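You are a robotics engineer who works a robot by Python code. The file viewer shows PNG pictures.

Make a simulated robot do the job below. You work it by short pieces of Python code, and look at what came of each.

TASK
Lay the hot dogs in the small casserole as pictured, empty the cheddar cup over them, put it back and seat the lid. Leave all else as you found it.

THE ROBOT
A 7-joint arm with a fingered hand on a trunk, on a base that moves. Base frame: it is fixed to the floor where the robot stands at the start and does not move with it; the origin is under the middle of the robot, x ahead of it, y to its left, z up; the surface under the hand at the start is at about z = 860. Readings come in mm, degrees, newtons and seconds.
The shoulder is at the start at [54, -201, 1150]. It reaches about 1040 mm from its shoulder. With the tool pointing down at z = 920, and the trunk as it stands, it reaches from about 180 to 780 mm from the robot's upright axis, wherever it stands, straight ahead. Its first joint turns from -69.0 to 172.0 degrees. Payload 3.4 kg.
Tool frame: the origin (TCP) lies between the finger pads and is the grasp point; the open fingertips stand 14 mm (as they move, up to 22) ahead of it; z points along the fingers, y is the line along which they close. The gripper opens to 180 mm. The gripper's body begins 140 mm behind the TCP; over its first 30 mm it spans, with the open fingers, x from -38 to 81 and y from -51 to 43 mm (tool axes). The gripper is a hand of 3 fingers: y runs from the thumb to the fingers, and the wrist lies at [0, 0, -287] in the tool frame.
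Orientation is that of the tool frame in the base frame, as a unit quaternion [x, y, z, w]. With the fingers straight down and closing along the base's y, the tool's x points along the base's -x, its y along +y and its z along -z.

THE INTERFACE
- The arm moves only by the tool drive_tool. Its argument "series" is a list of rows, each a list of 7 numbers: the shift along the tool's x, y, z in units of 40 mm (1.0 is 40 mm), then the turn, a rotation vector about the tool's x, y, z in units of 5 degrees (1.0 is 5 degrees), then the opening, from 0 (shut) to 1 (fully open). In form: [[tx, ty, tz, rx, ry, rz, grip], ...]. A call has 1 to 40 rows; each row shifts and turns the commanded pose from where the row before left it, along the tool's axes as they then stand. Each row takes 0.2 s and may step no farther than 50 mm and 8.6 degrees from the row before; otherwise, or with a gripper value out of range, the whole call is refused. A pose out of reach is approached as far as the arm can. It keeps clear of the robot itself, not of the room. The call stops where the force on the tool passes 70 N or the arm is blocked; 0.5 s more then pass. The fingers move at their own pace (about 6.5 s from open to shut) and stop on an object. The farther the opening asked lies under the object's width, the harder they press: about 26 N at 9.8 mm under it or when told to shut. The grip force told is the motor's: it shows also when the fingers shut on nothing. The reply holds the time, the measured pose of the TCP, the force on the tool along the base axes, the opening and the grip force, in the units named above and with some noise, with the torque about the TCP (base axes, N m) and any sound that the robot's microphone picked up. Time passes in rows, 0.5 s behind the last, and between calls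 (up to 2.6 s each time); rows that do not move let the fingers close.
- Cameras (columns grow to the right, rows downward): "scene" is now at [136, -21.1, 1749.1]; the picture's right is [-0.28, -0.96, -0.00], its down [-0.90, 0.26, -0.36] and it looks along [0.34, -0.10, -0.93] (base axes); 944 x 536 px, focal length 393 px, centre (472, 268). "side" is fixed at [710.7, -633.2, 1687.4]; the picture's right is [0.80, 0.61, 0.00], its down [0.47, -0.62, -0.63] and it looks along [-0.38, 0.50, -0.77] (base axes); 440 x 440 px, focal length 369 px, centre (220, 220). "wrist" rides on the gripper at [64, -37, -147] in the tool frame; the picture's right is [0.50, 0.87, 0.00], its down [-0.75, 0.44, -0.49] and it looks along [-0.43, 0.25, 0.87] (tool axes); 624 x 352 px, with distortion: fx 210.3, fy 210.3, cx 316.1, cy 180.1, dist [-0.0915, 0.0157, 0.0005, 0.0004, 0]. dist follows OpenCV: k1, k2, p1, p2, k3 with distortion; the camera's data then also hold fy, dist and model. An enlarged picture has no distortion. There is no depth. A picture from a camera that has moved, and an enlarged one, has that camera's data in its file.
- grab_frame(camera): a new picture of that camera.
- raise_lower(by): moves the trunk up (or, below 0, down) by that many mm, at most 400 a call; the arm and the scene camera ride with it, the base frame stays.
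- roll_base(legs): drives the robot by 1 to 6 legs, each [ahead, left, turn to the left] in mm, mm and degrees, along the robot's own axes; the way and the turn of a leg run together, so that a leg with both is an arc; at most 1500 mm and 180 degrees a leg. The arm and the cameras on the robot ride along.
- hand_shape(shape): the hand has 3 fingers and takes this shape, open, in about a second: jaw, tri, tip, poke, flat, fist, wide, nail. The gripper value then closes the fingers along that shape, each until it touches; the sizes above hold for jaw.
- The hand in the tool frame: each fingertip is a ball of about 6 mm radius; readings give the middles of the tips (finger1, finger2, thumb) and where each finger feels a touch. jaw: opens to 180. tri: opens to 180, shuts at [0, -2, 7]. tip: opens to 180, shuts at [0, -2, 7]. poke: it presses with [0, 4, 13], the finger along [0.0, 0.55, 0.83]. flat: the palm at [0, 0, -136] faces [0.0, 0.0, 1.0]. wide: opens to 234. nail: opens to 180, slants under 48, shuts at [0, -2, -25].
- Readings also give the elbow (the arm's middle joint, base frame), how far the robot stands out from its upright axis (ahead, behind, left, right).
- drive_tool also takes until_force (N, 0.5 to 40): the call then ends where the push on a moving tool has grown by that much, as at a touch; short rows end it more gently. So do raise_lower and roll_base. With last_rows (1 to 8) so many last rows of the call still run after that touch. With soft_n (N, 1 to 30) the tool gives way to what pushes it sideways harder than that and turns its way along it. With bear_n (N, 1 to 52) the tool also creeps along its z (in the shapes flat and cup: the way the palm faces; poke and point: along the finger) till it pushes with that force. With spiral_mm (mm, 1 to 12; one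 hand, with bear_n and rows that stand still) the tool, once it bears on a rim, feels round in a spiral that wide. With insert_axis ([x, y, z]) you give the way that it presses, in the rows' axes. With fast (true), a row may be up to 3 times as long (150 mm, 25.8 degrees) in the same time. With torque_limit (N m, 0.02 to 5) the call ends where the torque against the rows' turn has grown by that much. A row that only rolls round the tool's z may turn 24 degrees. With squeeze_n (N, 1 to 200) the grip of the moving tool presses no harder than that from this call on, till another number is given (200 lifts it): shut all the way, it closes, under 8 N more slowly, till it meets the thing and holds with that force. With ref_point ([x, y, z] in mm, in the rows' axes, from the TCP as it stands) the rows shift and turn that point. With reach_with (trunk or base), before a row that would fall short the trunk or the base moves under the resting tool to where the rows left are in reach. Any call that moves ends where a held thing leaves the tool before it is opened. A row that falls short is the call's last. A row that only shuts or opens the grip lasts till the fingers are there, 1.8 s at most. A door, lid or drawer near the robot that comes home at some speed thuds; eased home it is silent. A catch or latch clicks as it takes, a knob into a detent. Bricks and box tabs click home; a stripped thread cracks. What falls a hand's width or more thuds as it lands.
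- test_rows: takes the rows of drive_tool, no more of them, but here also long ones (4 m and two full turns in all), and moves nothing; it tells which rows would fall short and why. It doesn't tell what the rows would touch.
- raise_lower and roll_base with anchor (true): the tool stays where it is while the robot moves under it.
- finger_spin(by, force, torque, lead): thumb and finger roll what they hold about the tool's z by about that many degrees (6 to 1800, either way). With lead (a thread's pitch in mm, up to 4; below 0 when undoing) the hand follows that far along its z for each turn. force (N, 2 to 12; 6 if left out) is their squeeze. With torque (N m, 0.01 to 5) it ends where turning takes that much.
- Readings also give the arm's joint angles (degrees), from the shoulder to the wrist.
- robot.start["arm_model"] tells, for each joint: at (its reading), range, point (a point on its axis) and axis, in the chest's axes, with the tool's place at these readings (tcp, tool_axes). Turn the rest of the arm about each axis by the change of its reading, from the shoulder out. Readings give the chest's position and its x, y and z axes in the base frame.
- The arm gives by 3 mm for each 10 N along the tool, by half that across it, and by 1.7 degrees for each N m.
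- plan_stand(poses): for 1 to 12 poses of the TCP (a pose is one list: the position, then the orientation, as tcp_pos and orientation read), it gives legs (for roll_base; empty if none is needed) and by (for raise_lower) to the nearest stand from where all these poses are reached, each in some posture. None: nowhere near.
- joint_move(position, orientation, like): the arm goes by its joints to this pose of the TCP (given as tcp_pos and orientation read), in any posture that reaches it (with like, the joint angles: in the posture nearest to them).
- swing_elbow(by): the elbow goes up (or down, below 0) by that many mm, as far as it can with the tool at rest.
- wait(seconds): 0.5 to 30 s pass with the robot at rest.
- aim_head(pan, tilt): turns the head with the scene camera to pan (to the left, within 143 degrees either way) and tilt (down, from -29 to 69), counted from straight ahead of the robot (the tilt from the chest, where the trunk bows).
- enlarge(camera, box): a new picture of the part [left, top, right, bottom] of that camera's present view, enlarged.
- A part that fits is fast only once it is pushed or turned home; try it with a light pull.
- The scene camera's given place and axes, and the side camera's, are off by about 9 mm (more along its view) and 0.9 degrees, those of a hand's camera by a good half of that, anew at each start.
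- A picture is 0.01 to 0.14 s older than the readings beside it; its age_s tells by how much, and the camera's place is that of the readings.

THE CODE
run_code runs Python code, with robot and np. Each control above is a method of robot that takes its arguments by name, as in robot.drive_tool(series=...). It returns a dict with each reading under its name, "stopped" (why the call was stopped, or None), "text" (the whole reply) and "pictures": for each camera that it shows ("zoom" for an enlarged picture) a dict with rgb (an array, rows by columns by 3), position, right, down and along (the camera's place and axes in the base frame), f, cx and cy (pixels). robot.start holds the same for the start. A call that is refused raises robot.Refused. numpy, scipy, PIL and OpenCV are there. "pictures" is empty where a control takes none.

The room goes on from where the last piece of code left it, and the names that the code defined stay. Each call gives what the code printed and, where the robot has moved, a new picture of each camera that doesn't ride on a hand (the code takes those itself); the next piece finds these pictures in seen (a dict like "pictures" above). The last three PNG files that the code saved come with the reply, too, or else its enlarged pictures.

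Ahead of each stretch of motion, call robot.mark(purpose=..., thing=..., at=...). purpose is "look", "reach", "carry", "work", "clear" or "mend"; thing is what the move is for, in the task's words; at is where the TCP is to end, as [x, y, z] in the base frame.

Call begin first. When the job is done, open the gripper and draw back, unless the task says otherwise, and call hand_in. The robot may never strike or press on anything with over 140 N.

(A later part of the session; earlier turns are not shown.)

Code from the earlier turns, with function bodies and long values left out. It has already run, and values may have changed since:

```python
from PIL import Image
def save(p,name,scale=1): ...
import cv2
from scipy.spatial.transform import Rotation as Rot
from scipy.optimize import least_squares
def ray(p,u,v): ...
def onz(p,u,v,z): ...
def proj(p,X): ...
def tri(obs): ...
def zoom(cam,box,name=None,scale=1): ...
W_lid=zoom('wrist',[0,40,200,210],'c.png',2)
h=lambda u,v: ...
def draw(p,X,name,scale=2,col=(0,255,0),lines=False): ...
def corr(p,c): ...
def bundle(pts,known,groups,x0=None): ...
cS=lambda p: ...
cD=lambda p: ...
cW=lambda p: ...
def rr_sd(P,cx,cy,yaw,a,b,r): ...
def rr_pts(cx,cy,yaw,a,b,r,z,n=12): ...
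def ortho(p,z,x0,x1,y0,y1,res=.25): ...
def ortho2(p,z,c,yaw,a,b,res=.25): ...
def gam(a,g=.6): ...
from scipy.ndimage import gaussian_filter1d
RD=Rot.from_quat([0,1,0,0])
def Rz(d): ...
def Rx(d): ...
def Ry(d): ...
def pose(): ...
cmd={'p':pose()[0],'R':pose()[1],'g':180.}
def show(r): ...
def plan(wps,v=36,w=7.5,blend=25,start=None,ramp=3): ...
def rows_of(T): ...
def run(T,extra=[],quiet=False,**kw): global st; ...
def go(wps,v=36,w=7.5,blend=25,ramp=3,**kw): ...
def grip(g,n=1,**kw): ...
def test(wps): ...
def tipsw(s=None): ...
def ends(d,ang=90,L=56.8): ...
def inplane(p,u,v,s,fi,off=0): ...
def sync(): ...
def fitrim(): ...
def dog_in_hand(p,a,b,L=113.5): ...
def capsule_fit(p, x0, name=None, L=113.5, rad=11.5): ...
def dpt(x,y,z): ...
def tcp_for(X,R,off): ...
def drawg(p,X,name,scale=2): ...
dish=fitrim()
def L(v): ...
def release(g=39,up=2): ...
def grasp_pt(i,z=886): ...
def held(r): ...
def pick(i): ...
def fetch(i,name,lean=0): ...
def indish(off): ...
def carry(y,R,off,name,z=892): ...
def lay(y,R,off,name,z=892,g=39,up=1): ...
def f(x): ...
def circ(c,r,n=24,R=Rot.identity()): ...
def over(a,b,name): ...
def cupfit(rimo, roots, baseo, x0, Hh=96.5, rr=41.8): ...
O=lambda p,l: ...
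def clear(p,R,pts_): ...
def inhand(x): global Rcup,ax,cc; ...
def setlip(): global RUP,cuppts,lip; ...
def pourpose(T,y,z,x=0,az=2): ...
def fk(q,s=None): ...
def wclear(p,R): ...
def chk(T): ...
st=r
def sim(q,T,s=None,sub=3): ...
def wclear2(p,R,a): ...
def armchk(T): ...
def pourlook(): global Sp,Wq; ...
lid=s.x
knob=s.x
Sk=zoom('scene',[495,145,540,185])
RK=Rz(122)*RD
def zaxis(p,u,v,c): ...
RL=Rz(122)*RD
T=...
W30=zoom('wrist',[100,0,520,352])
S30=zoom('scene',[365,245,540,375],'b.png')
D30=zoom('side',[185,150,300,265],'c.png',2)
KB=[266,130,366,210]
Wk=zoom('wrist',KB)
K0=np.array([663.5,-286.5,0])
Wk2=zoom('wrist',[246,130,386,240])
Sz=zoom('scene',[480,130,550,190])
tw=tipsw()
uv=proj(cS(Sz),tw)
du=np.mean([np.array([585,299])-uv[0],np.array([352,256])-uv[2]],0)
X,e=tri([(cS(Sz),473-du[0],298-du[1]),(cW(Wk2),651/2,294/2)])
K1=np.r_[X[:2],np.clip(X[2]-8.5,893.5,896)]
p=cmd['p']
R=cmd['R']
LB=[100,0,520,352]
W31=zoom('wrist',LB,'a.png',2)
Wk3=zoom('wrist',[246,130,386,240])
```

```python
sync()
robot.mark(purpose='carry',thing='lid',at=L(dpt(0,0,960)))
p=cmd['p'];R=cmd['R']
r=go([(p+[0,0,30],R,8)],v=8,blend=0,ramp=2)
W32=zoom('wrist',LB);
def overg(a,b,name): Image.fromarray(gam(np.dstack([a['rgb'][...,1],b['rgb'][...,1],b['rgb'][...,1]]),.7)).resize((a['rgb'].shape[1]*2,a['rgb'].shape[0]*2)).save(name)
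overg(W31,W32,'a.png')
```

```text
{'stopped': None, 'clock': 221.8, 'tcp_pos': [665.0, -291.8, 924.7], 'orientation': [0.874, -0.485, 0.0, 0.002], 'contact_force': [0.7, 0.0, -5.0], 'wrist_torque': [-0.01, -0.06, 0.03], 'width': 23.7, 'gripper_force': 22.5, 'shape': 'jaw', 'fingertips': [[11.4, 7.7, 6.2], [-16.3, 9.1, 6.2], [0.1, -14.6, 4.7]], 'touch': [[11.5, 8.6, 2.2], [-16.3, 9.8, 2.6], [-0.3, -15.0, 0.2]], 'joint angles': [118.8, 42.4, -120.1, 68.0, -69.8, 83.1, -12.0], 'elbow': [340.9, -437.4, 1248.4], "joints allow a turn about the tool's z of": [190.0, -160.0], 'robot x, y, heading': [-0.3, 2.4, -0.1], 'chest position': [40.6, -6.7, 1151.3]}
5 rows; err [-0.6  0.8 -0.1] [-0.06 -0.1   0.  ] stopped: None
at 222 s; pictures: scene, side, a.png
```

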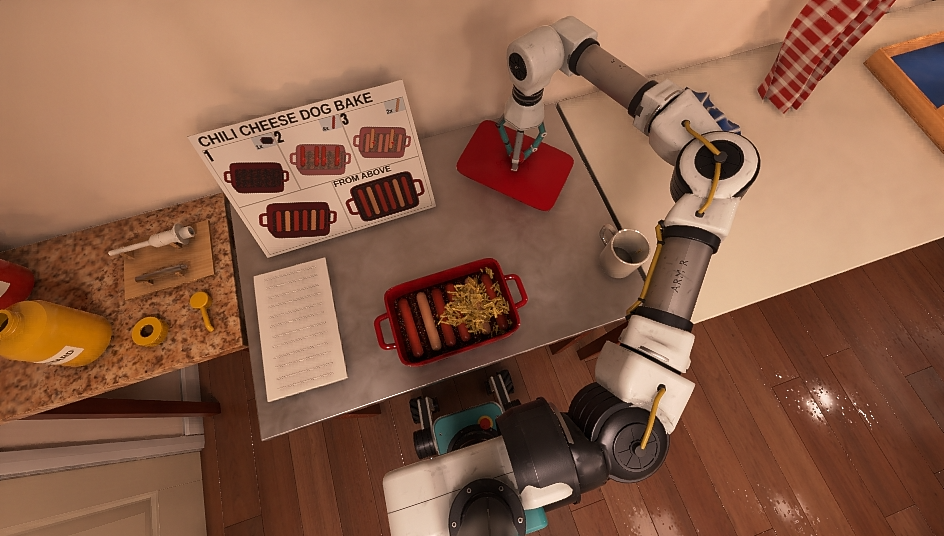

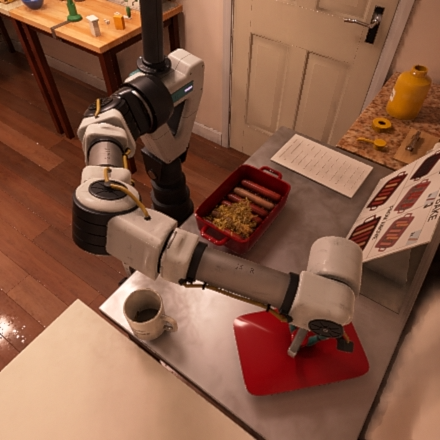

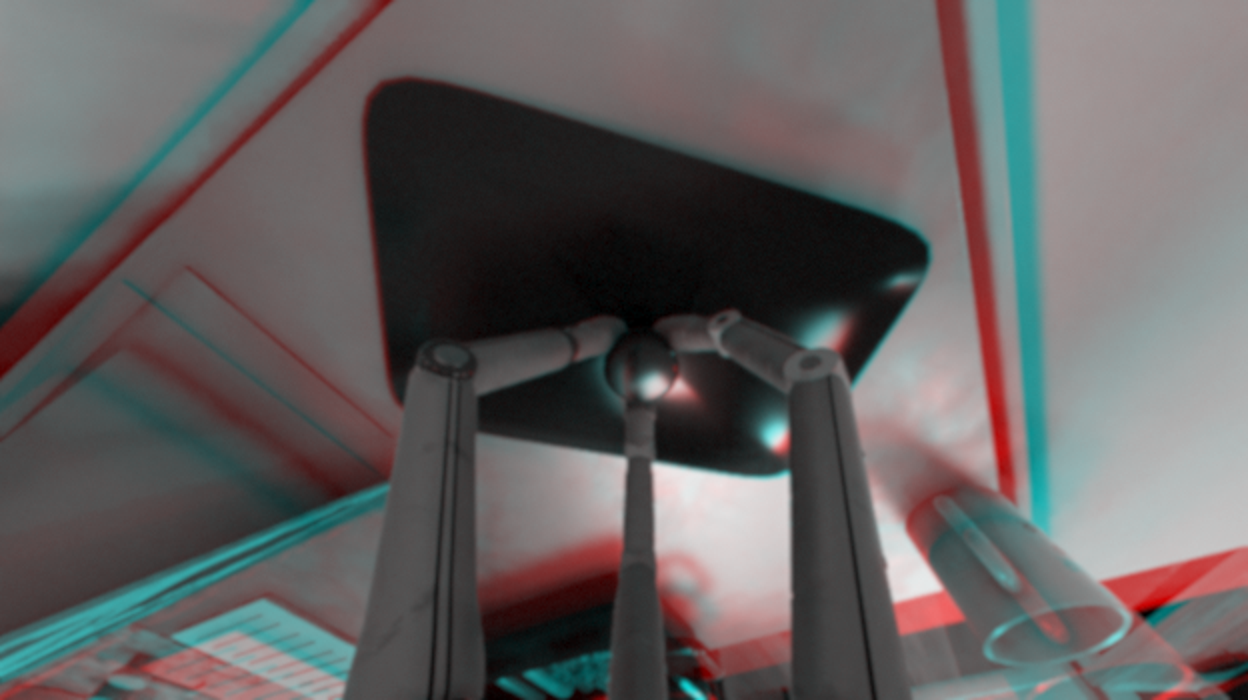

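```python
p=cmd['p'];R=cmd['R'];RP=Rz(44.3)*R
T=plan([(p+[-5,3,75],R,8),(dpt(15,-12,1005),RP,8),(dpt(0,0,980),RP,8)],v=24,w=4,blend=30)
r=run(T)
W33=zoom('wrist',LB);overg(W32,W33,'d.png');save(W33,'a.png',2)
S33=zoom('scene',[365,245,540,375]);Image.fromarray(gam(S33['rgb'],.75)).save('b.png')
D33=zoom('side',[185,150,300,265]);Image.fromarray(gam(D33['rgb'],.75)).resize((880,880),Image.LANCZOS).save('c.png')
```

```text
{'stopped': None, 'clock': 227.0, 'tcp_pos': [341.1, -36.2, 976.9], 'orientation': [0.993, -0.12, -0.001, 0.003], 'contact_force': [-0.6, -0.8, -5.0], 'wrist_torque': [0.01, -0.06, 0.01], 'width': 23.1, 'gripper_force': 22.2, 'shape': 'jaw', 'fingertips': [[12.0, 7.6, 5.9], [-16.3, 9.1, 6.2], [-0.3, -13.9, 5.8]], 'touch': [[11.3, 8.1, 1.8], [-14.8, 9.2, 2.0], [0.3, -15.3, 2.3]], 'joint angles': [132.0, 32.2, -108.2, 124.3, -64.0, 76.4, 7.9], 'elbow': [337.7, -382.3, 1339.2], "joints allow a turn about the tool's z of": [190.0, -190.0], 'robot x, y, heading': [-0.3, 2.4, -0.1], 'chest position': [40.3, -3.3, 1150.7]}
23 rows; err [-1.19  0.67 -3.1 ] [-0.08  0.1  -0.03] stopped: None
at 227 s; pictures: scene, side, a.png, b.png, c.png
```

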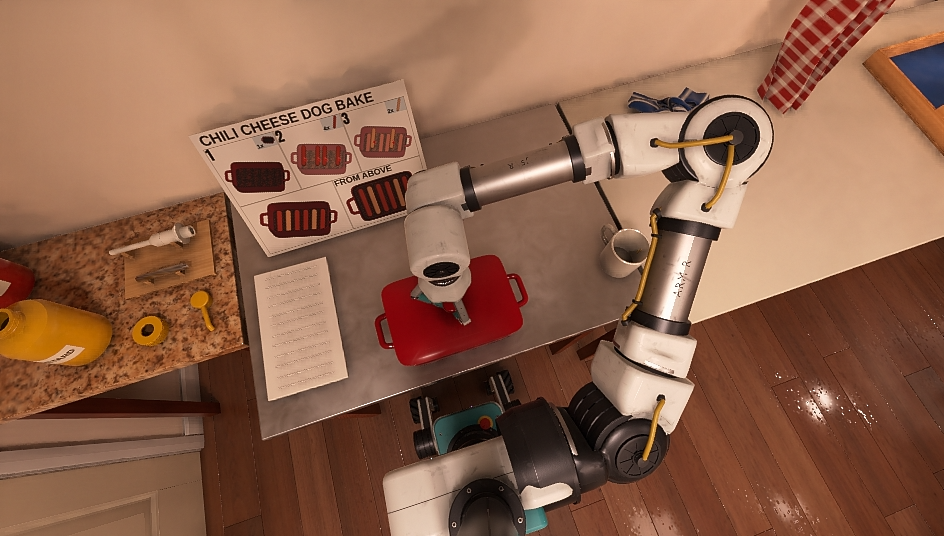

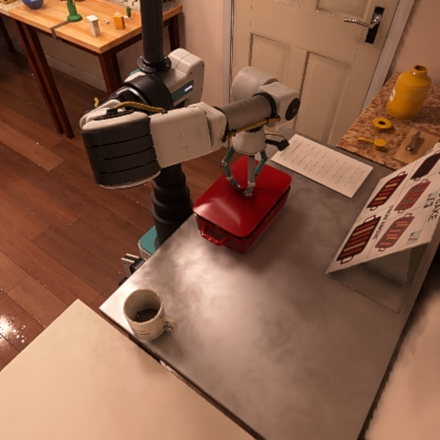

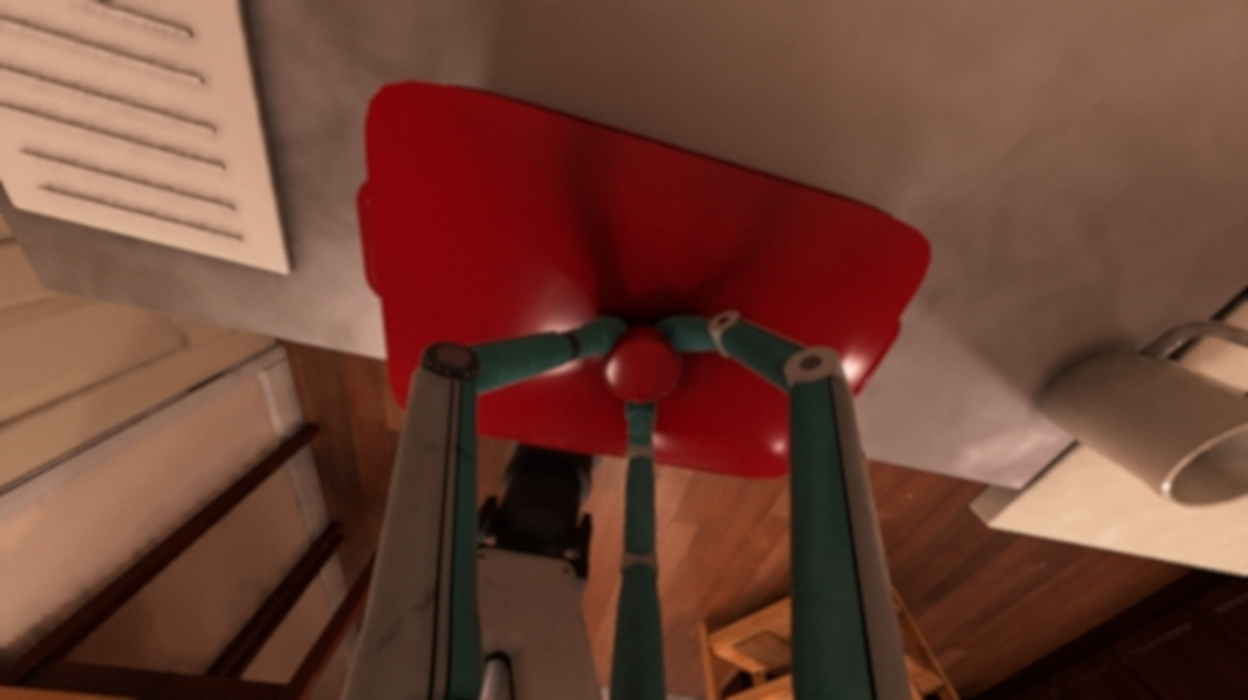

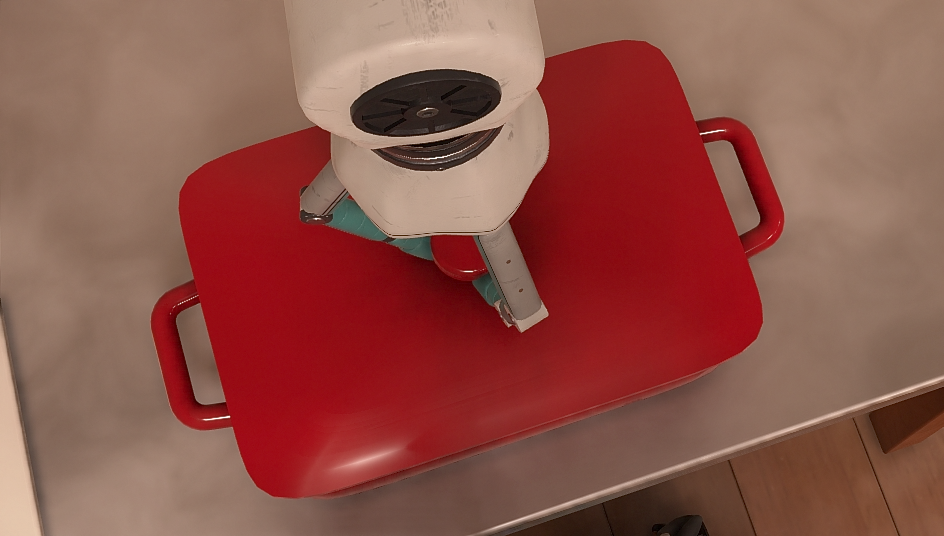

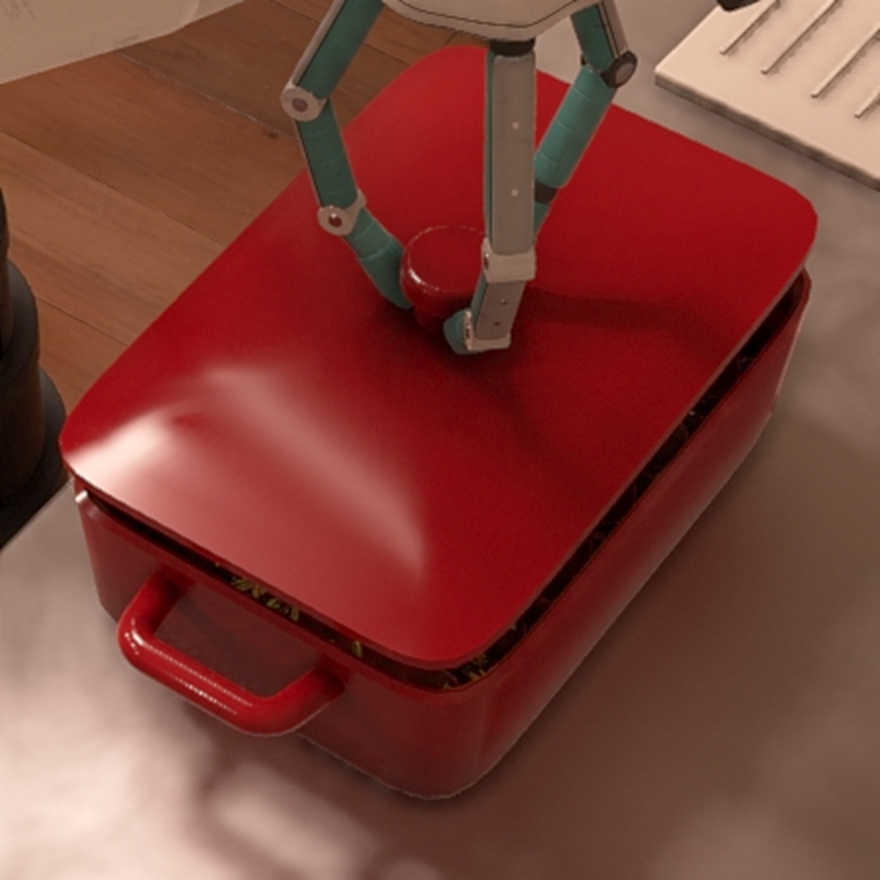

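```python
def refine(p,x,sel,span=4,sign=1):
    # snap model outline points to the strongest red-to-background edge
    R=Rot.from_euler('xyz',[x[7],x[8],0],degrees=True);c=np.array([x[0],x[1],x[6]])
    P=c+R.apply(rr_pts(0,0,x[2],x[3],x[4],x[5],0,n=16));Q=c+R.apply(rr_pts(0,0,x[2],x[3]+1,x[4]+1,x[5]+1,0,n=16))
    loc=rr_pts(0,0,0,x[3],x[4],x[5],0,n=16)
    im=cv2.GaussianBlur(p['rgb'][...,1].astype(np.float32),(0,0),.6);out=[]
    for a,b,l in zip(P,Q,loc):
        if not sel(l[0],l[1]):continue
        t=np.arange(-span,span,.1);uv=proj(p,a+np.outer(t,b-a)).astype(np.float32)
        v=cv2.remap(im,uv[None,:,0]-.5,uv[None,:,1]-.5,cv2.INTER_LINEAR)[0];g=np.gradient(gaussian_filter1d(v,2))
        k=g.argmax()
        if v[-5:].mean()-v[:5].mean()>15 and v[:5].mean()<45 and 4<k<len(t)-5: out.append((p,*uv[k]))
    return out
def fitshape(obs,x0,free):
    def f(y):
        x=x0.copy();x[free]=y;R=Rot.from_euler('xyz',[x[7],x[8],0],degrees=True);c=np.array([x[0],x[1],x[6]]);n=R.apply([0,0,1]);X=[]
        for p,u,v in obs:
            o,d=ray(p,u,v);X.append(R.inv().apply(o+d*((c-o)@n)/(d@n)-c))
        return rr_sd(np.array(X),0,0,*x[2:6])
    s=least_squares(f,x0[free],loss='soft_l1',f_scale=.5);x=x0.copy();x[free]=s.x
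    print(len(obs),x,'yaw',np.degrees(x[2]).round(2),'rms',s.fun.std().round(2));return x
selS=lambda x,y: x>-72 and not(abs(x)<45 and abs(y)>100)
selD=lambda x,y: (x<-70 and y>-110) or (y>110 and abs(x)>48 and x<75)
xd0=np.r_[dish,0,0]
nearD=O(cD(D30),[(130,535),(230,591),(330,648),(410,690),(520,651),(600,549),(700,428),(780,331)])
od=refine(cS(S30),xd0,selS)+refine(cD(D30),xd0,selD)
xd=fitshape(od,xd0,[0,1,2,3,4,5,6])
xd0[6]=930;xdz=fitshape(od,xd0,[0,1,2,3,4,5])
xl0=np.r_[341,-36,dish[2],lid[3:6],950,0,0]
ol=refine(cS(S33),xl0,lambda x,y:selS(x,y) and not(x>60 and abs(y)<70),5)+refine(cD(D33),xl0,lambda x,y:(x<-70 and -110<y<30) or (y>110 and 0<x<75),5)
ol+=O(cD(D33),[(100,490),(200,546),(300,601),(400,655),(500,634),(600,511),(700,388),(790,279)])+[(cS(S33),u,v) for u,v in[(380,478),(480,445),(600,404),(700,371)]]
xl=fitshape(ol,xl0,[0,1,2,3,4,5,6]);xl2=fitshape(ol,xl0,list(range(9)))
for box in ((140,270,200,430),(735,110,795,260)):
    a=S30['rgb'][box[1]:box[3],box[0]:box[2]-8,1].astype(np.float32) if box[0]<500 else S30['rgb'][box[1]:box[3],box[0]+12:box[2],1].astype(np.float32)
    x0_=box[0] if box[0]<500 else box[0]+12
    b=S33['rgb'][box[1]-8:box[3]+8,x0_-8:x0_+a.shape[1]+8,1].astype(np.float32);m=cv2.matchTemplate(b,a,cv2.TM_CCOEFF_NORMED);print(np.array(np.unravel_index(m.argmax(),m.shape))[::-1]-8)
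print(proj(cS(S33),dpt(0,0,920))-proj(cS(S30),dpt(0,0,920)))
drawg(cD(D30),rr_pts(*xdz[:7]),'a.png',2.5);drawg(cS(S30),rr_pts(*xdz[:7]),'b.png',1.5);drawg(cD(D33),rr_pts(*xl[:7]),'c.png',2.5)
```

```text
56 [343.02 -37.61   0.03  86.79 128.92  27.04 931.76   0.     0.  ] yaw 1.97 rms 0.5
56 [342.81 -37.33   0.03  87.62 129.57  28.01 930.     0.     0.  ] yaw 1.97 rms 0.62
47 [339.22 -36.68   0.04  87.78 130.18  24.63 955.69   0.     0.  ] yaw 2.09 rms 0.96
47 [339.25 -37.14   0.04  87.72 129.77  26.95 957.83   1.59  -0.37] yaw 2.13 rms 0.45
[ 3 -2]
[ 2 -1]
[[ 2.21 -1.27]]
at 227 s; pictures: a.png, b.png, c.png
```

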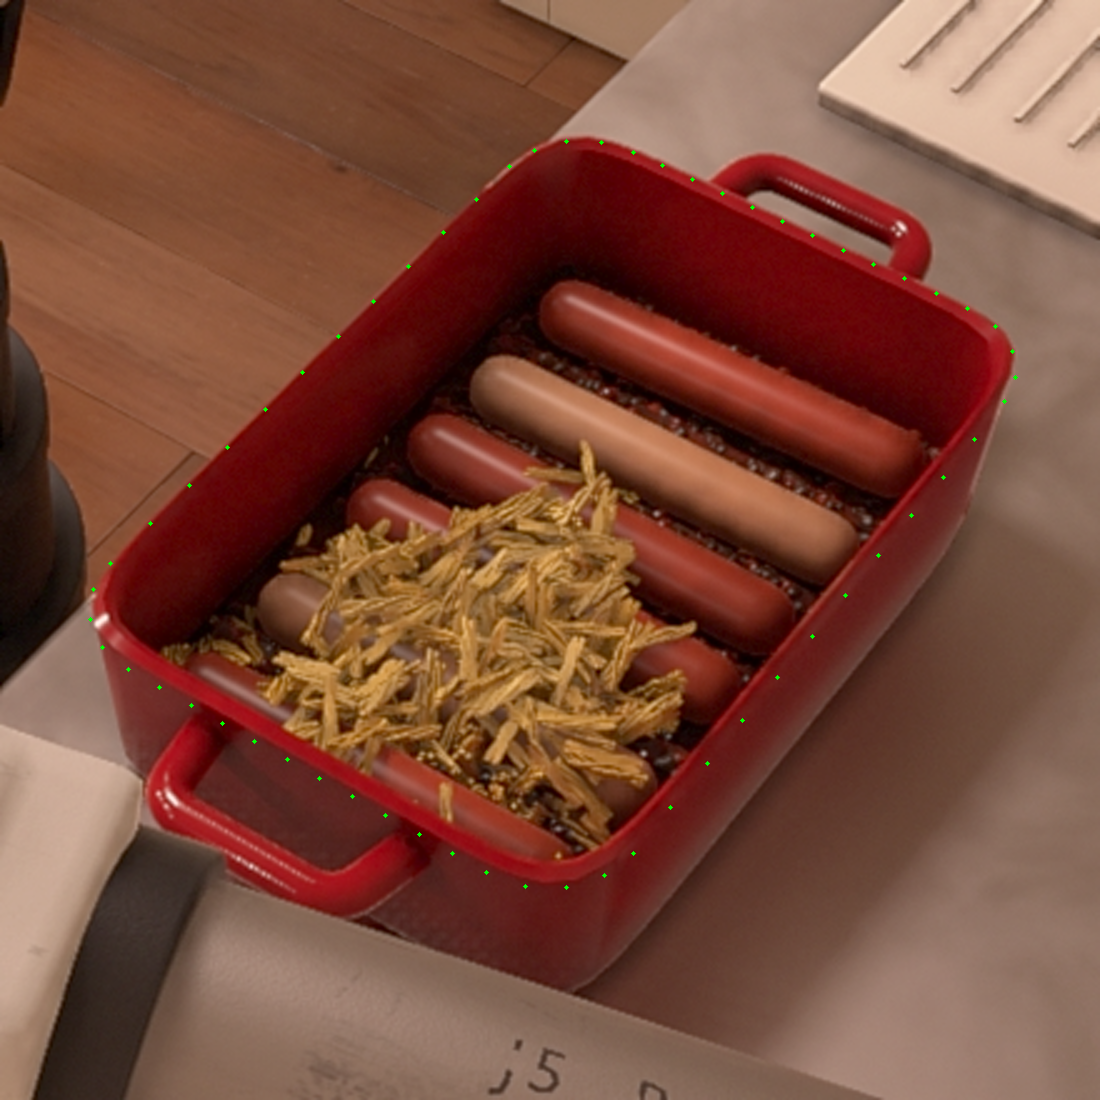

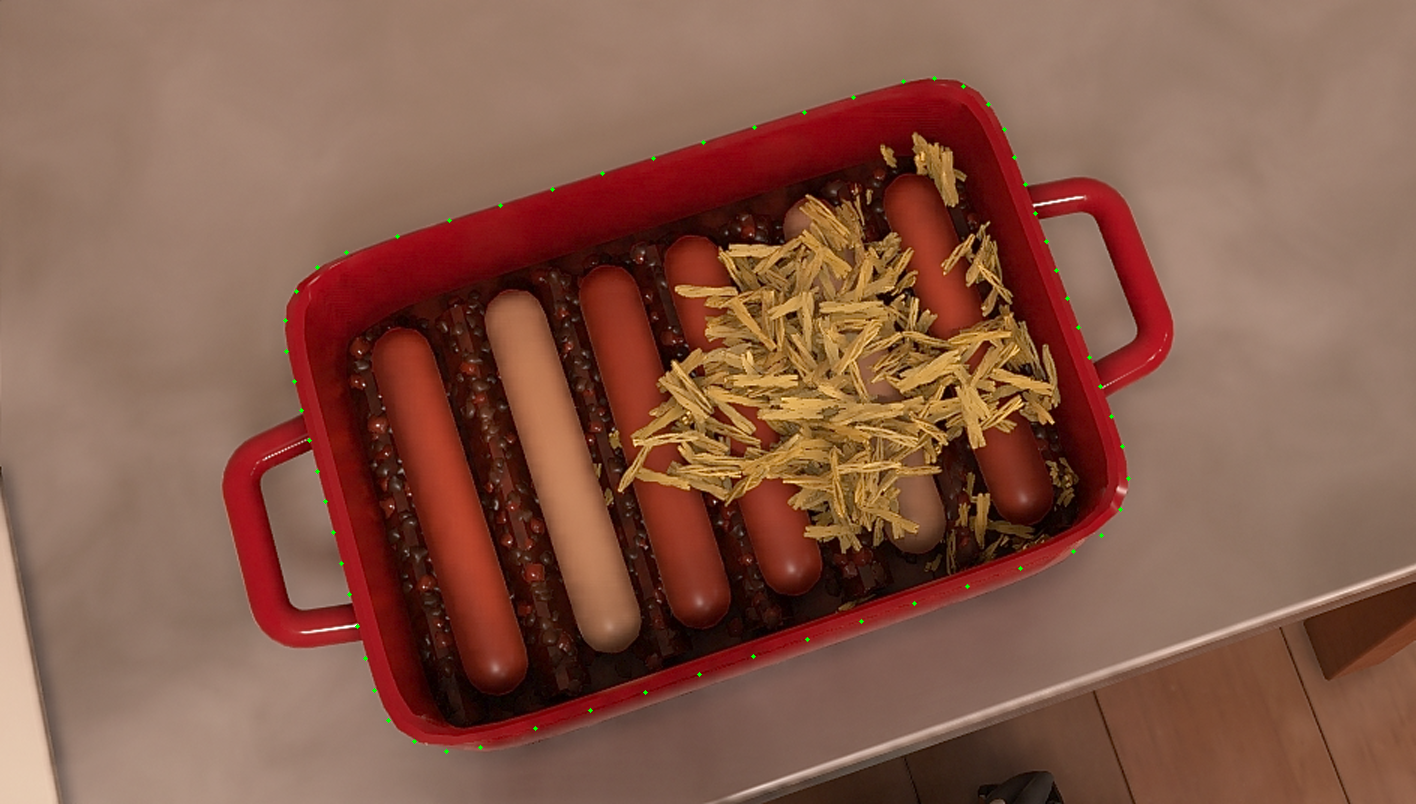

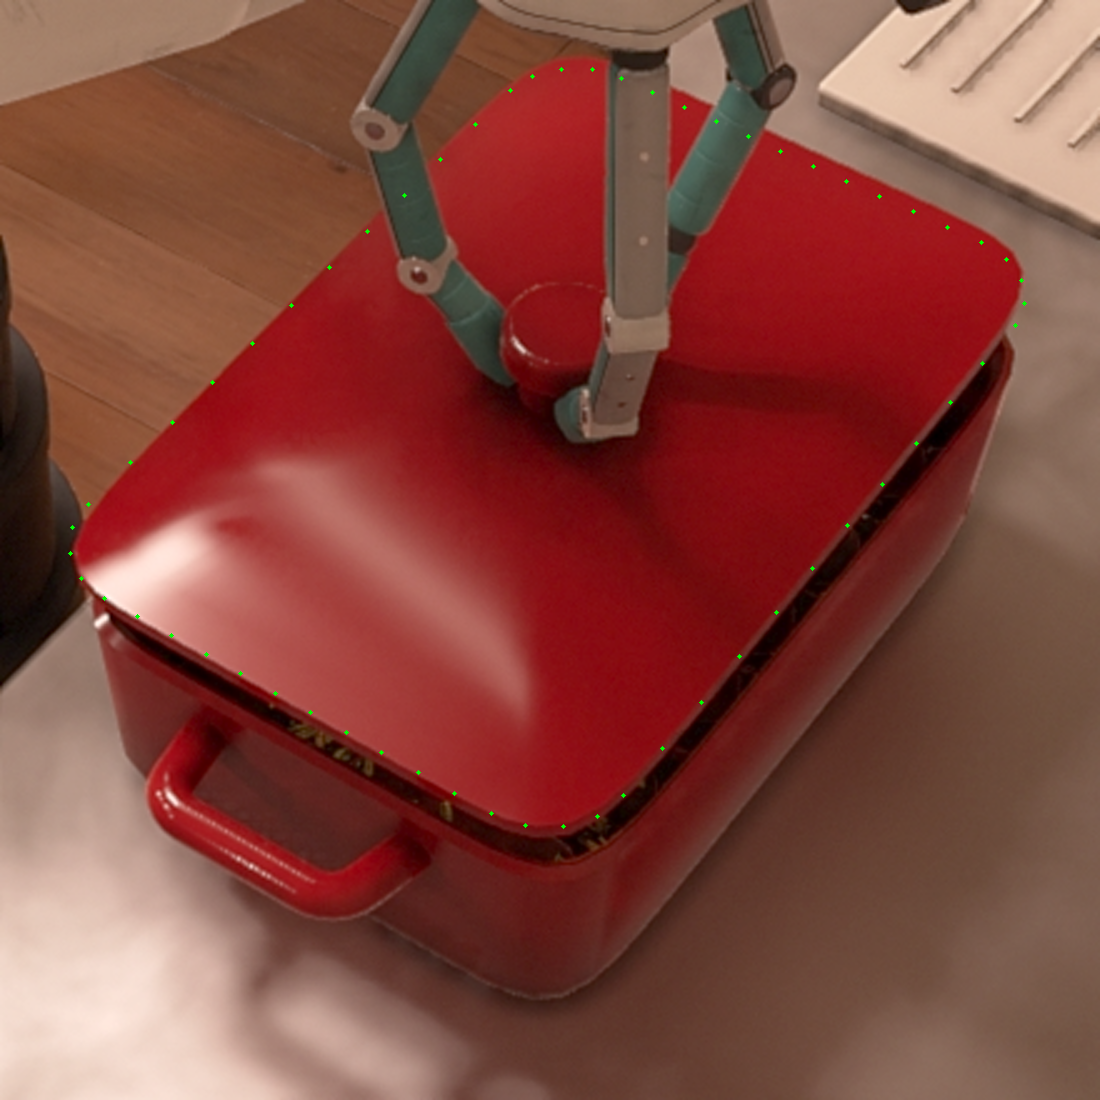

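```python
p=cmd['p'];RP2=Rz(-.15)*Rx(-1.4)*Ry(.3)*cmd['R']
e=p+[3.4,.3,0]
T=plan([(e+[0,0,-8],RP2,8),(e+[0,0,-30],RP2,8)],v=2.5,w=.5,blend=2,ramp=1)
r=run(T,until_force=5)
S34=zoom('scene',[365,245,540,375]);Image.fromarray(gam(S34['rgb'],.75)).save('b.png')
D34=zoom('side',[185,150,300,265]);Image.fromarray(gam(D34['rgb'],.75)).resize((880,880),Image.LANCZOS).save('c.png')
def lidfit(S,D,z):
    x0=np.r_[342.8,-37.3,dish[2],xl2[3:6],z,0,0]
    ol=refine(cS(S),x0,lambda x,y:selS(x,y) and not(x>60 and abs(y)<70),4)+refine(cD(D),x0,lambda x,y:(x<-70 and -110<y<30) or (y>110 and 48<x<75) or (y>90 and x<-60),4)
    return fitshape(ol,x0,[0,1,2,6,7,8])
_=lidfit(S34,D34,st['tcp_pos'][2]-19.5)
```

```text
{'stopped': "stopped in row 12: the force on the tool changed by as much as was asked; the commanded pose now lies on the row's line, as far along as the tool got", 'clock': 230.3, 'tcp_pos': [344.2, -34.1, 957.2], 'orientation': [0.993, -0.121, 0.0, 0.016], 'contact_force': [0.3, -0.3, -4.9], 'wrist_torque': [0.0, -0.01, -0.03], 'width': 22.9, 'gripper_force': 21.9, 'shape': 'jaw', 'fingertips': [[12.0, 7.6, 5.9], [-15.2, 10.3, 5.8], [-0.3, -13.9, 5.8]], 'touch': [[11.2, 8.2, 1.9], [-15.3, 10.6, 2.5], [-0.7, -15.0, 2.0]], 'joint angles': [130.1, 30.2, -109.5, 123.9, -66.3, 75.8, 9.1], 'elbow': [348.7, -367.2, 1328.7], "joints allow a turn about the tool's z of": [190.0, -190.0], 'robot x, y, heading': [-0.3, 2.4, -0.1], 'chest position': [40.3, -3.3, 1150.7], 'stopped in row 12': "the force on the tool changed by as much as was asked; the commanded pose now lies on the row's line, as far along as the tool got"}
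13 rows; err [-1.49  2.47  7.2 ] [-0.17 -0.13  0.01] stopped: stopped in row 12: the force on the tool changed by as much as was asked; the commanded pose now lies on the row's line, as far along as the tool got
39 [343.05 -37.3    0.04  87.72 129.77  26.95 937.37  -0.09   0.11] yaw 2.08 rms 0.54
at 232 s; pictures: scene, side, b.png, c.png
```

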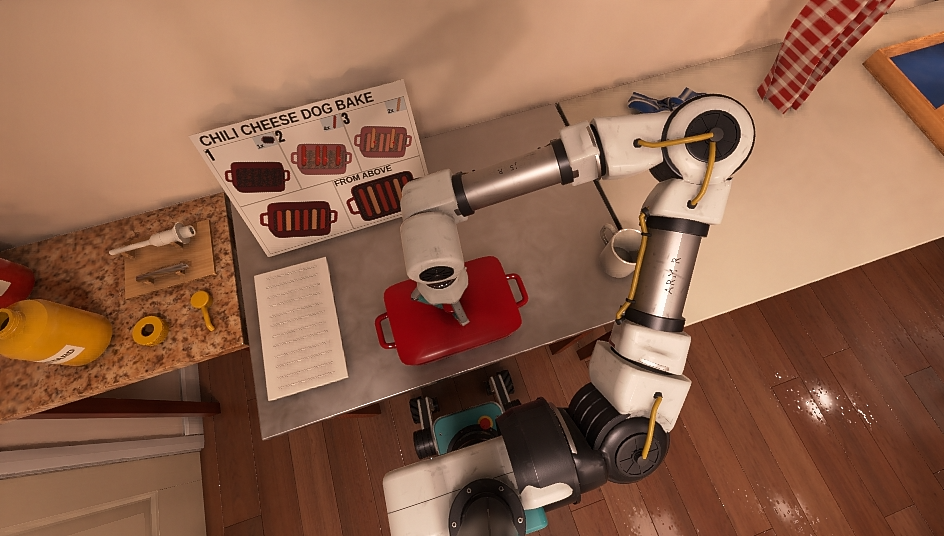

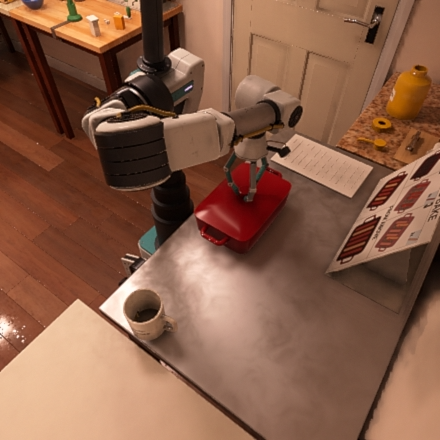

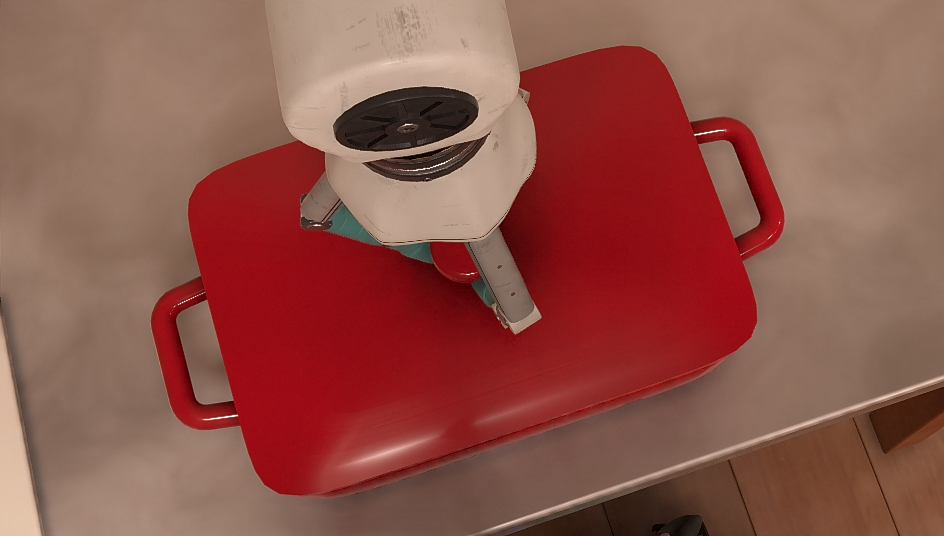

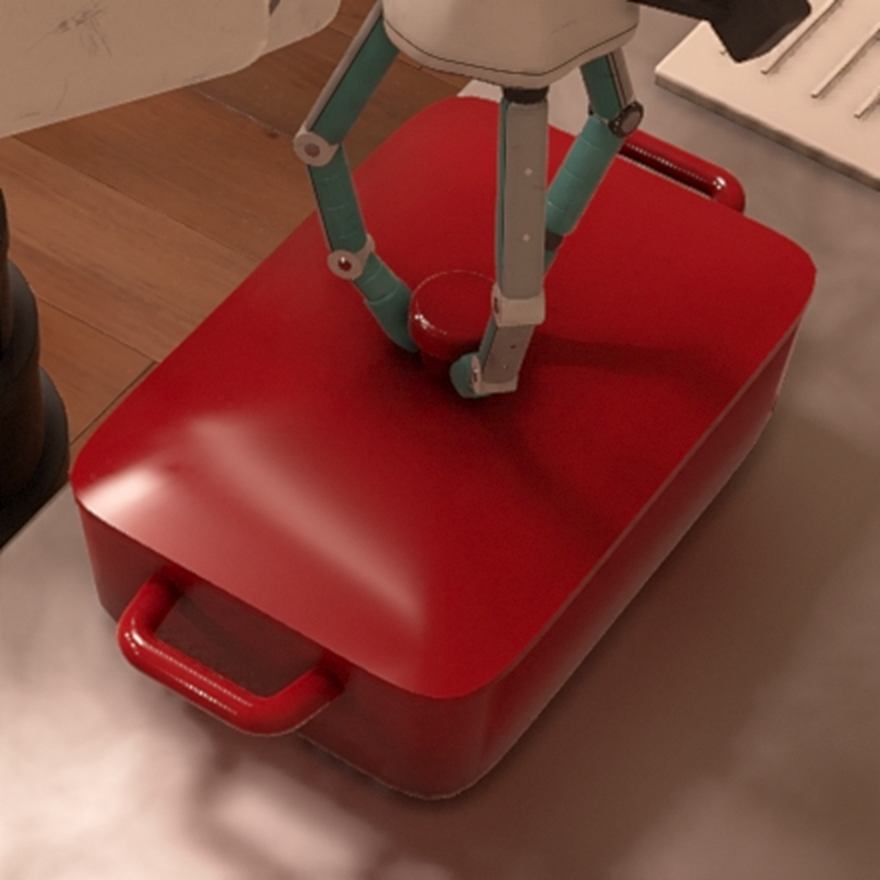

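```python
p,R=cmd['p'],cmd['R']
robot.mark(purpose='work',thing='lid',at=L(p+[0,0,-4]))
r=go([(p+[0,0,-4.5],R,8)],v=1.5,blend=0,ramp=1)
assert r['contact_force'][2]>-2
endp=np.array([400,-215,1090.])
robot.mark(purpose='clear',thing='lid',at=L(endp))
q=cmd['p']
r=run([(q,R,8),(q+[0,0,1.5],R,30),(q+[0,0,3],R,40)],extra=[58])
assert r['width']>52
r=go([(cmd['p']+[0,0,60],R,70),(endp,R,120)],v=28,blend=25)
S35=zoom('scene',[365,245,540,375]);Image.fromarray(gam(S35['rgb'],.75)).save('b.png')
D35=zoom('side',[185,150,300,265]);Image.fromarray(gam(D35['rgb'],.75)).resize((880,880),Image.LANCZOS).save('c.png')
_=lidfit(S35,D35,936)
save(robot.grab_frame(camera='wrist')['pictures']['wrist'],'a.png',2)
```

```text
{'stopped': None, 'clock': 234.5, 'tcp_pos': [344.7, -34.5, 956.8], 'orientation': [0.992, -0.122, 0.001, 0.016], 'contact_force': [1.3, -1.3, 7.8], 'wrist_torque': [0.01, 0.01, -0.03], 'width': 23.6, 'gripper_force': 21.9, 'shape': 'jaw', 'fingertips': [[11.4, 7.5, 5.7], [-15.2, 10.3, 5.8], [0.1, -13.0, 6.3]], 'touch': [[11.8, 8.3, 3.5], [-15.1, 10.2, 2.9], [-1.2, -15.1, 4.4]], 'joint angles': [130.0, 30.3, -109.5, 123.9, -66.6, 75.8, 9.1], 'elbow': [348.9, -368.6, 1331.8], "joints allow a turn about the tool's z of": [190.0, -190.0], 'robot x, y, heading': [-0.3, 2.4, -0.1], 'chest position': [38.7, -4.0, 1151.8]}
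3 rows; err [ 0.5 -0.4  4.1] [-0.02 -0.12 -0.13] stopped: None
{'stopped': None, 'clock': 238.0, 'tcp_pos': [345.0, -33.8, 959.3], 'orientation': [0.993, -0.12, 0.001, 0.011], 'contact_force': [0.9, 2.2, 7.4], 'wrist_torque': [0.31, -0.08, 0.01], 'width': 56.6, 'gripper_force': 0.1, 'shape': 'jaw', 'fingertips': [[31.1, 17.3, 6.9], [-30.2, 17.7, 7.7], [0.8, -34.6, 7.6]], 'touch': [None, None, [-0.6, -35.9, 15.3]], 'joint angles': [130.0, 30.8, -109.2, 124.0, -66.5, 75.6, 8.8], 'elbow': [349.6, -370.0, 1331.2], "joints allow a turn about the tool's z of": [190.0, -190.0], 'robot x, y, heading': [-0.3, 2.4, -0.1], 'chest position': [37.1, -2.1, 1151.3]}
3 rows; err [0.8 0.3 3.6] [ 0.55 -0.18  0.12] stopped: None
{'stopped': None, 'clock': 241.5, 'tcp_pos': [401.5, -217.1, 1087.3], 'orientation': [0.993, -0.12, -0.001, 0.017], 'contact_force': [-0.4, -0.6, -0.5], 'wrist_torque': [-0.01, -0.01, 0.01], 'width': 118.3, 'gripper_force': 0.0, 'shape': 'jaw', 'fingertips': [[56.8, 32.9, 7.5], [-57.5, 33.1, 7.2], [-0.5, -65.6, 6.5]], 'joint angles': [139.1, 57.3, -105.8, 113.1, -62.5, 101.9, -21.2], 'elbow': [233.3, -508.0, 1299.9], "joints allow a turn about the tool's z of": [200.0, -150.0], 'robot x, y, heading': [-0.3, 2.4, -0.1], 'chest position': [37.5, -4.8, 1150.6]}
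12 rows; err [ 1.5 -2.1 -2.7] [-0.1   0.13  0.11] stopped: None
37 [342.97 -37.5    0.04  87.72 129.77  26.95 937.34   0.07   0.28] yaw 2.24 rms 0.43
at 242 s; pictures: scene, side, b.png, c.png, a.png
```

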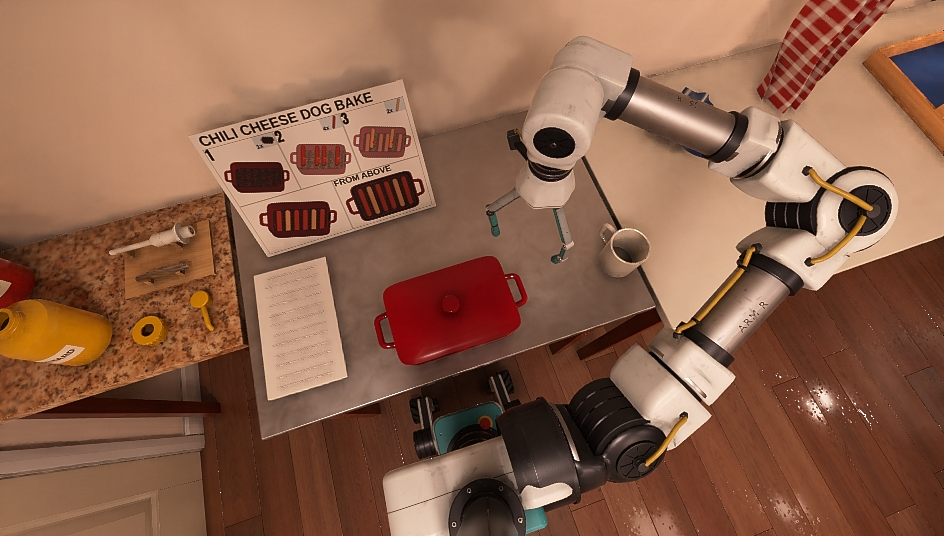

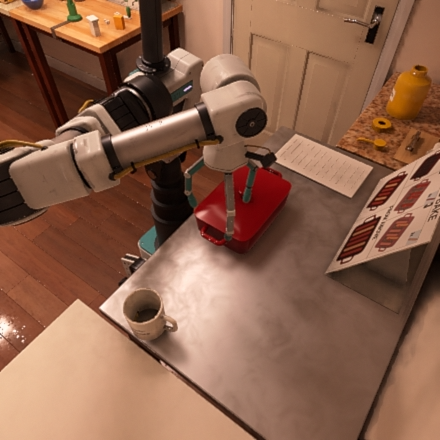

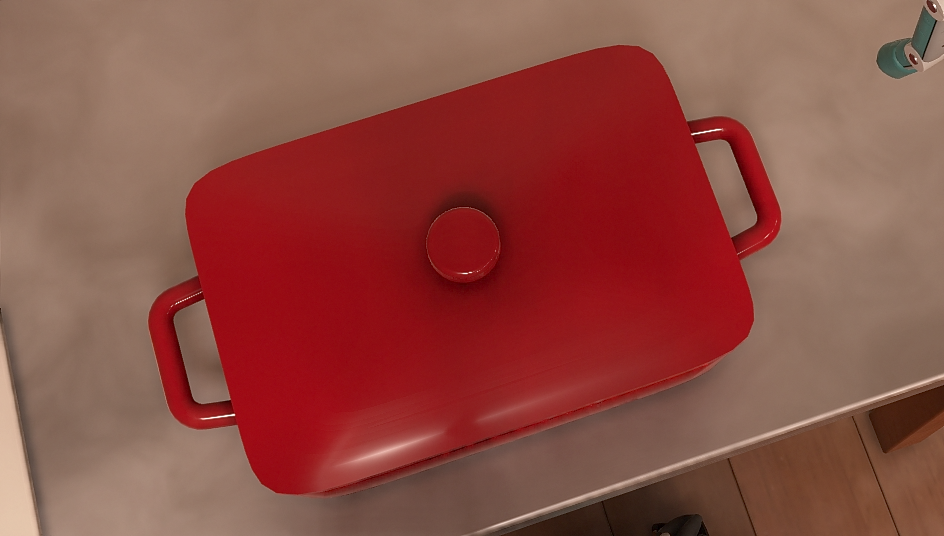

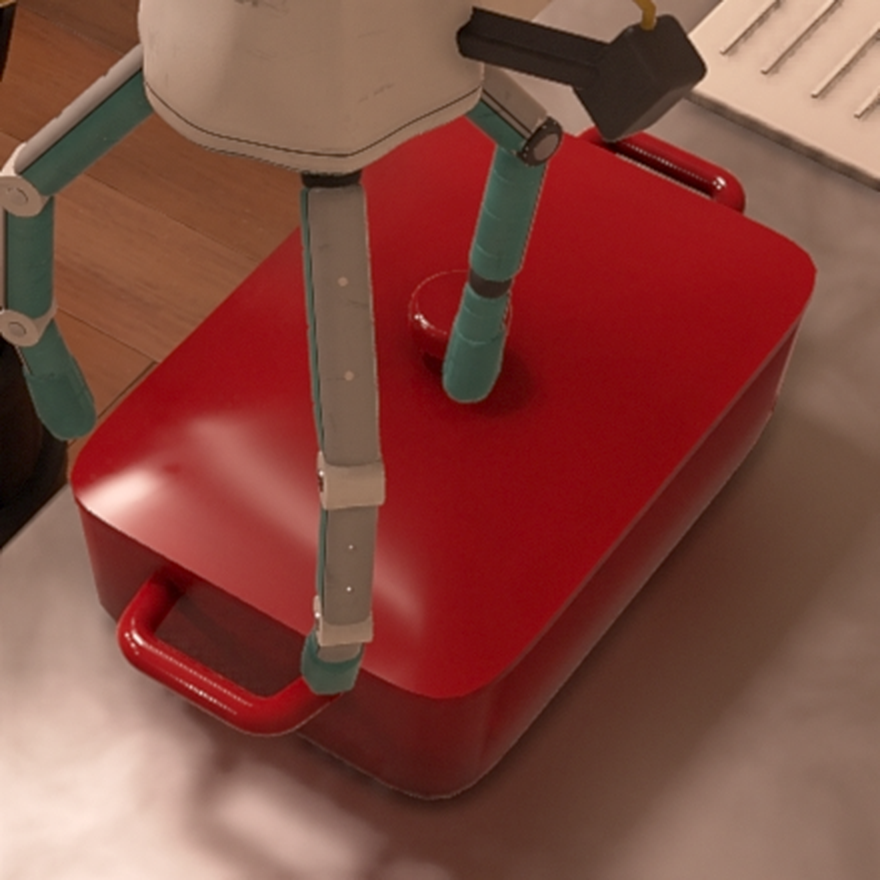

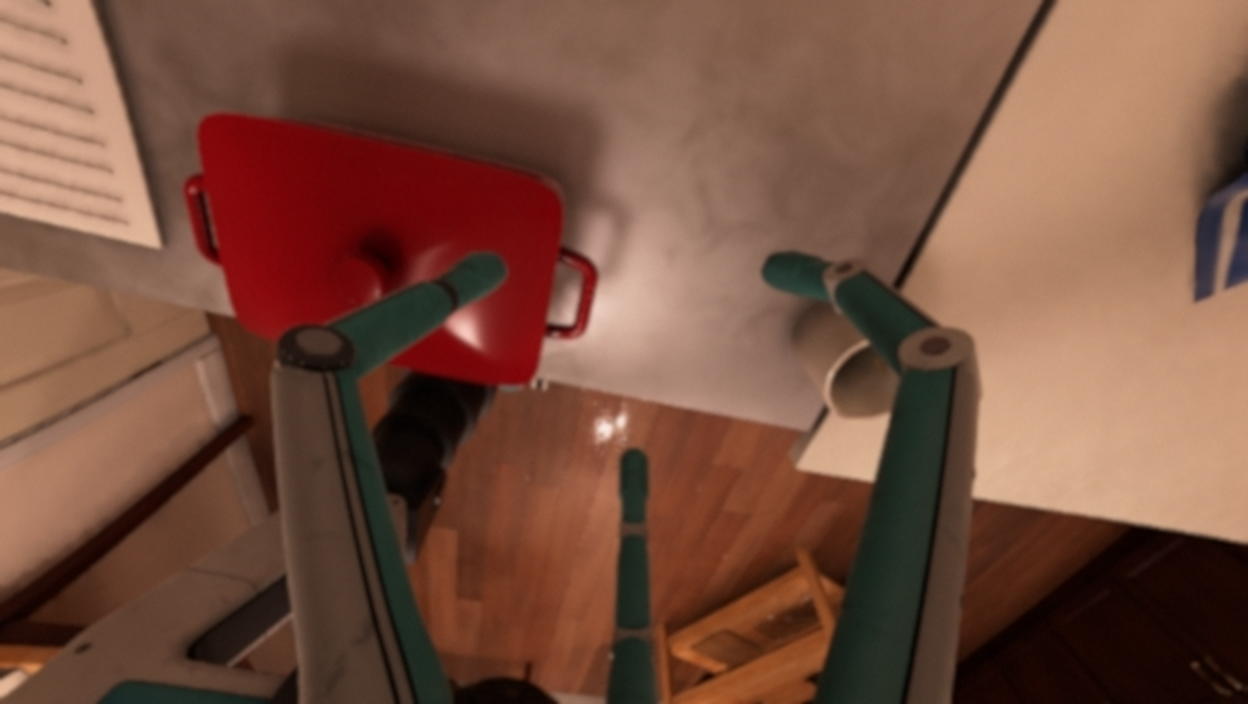

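Request:
hand_in()

```text
Handed in.
```

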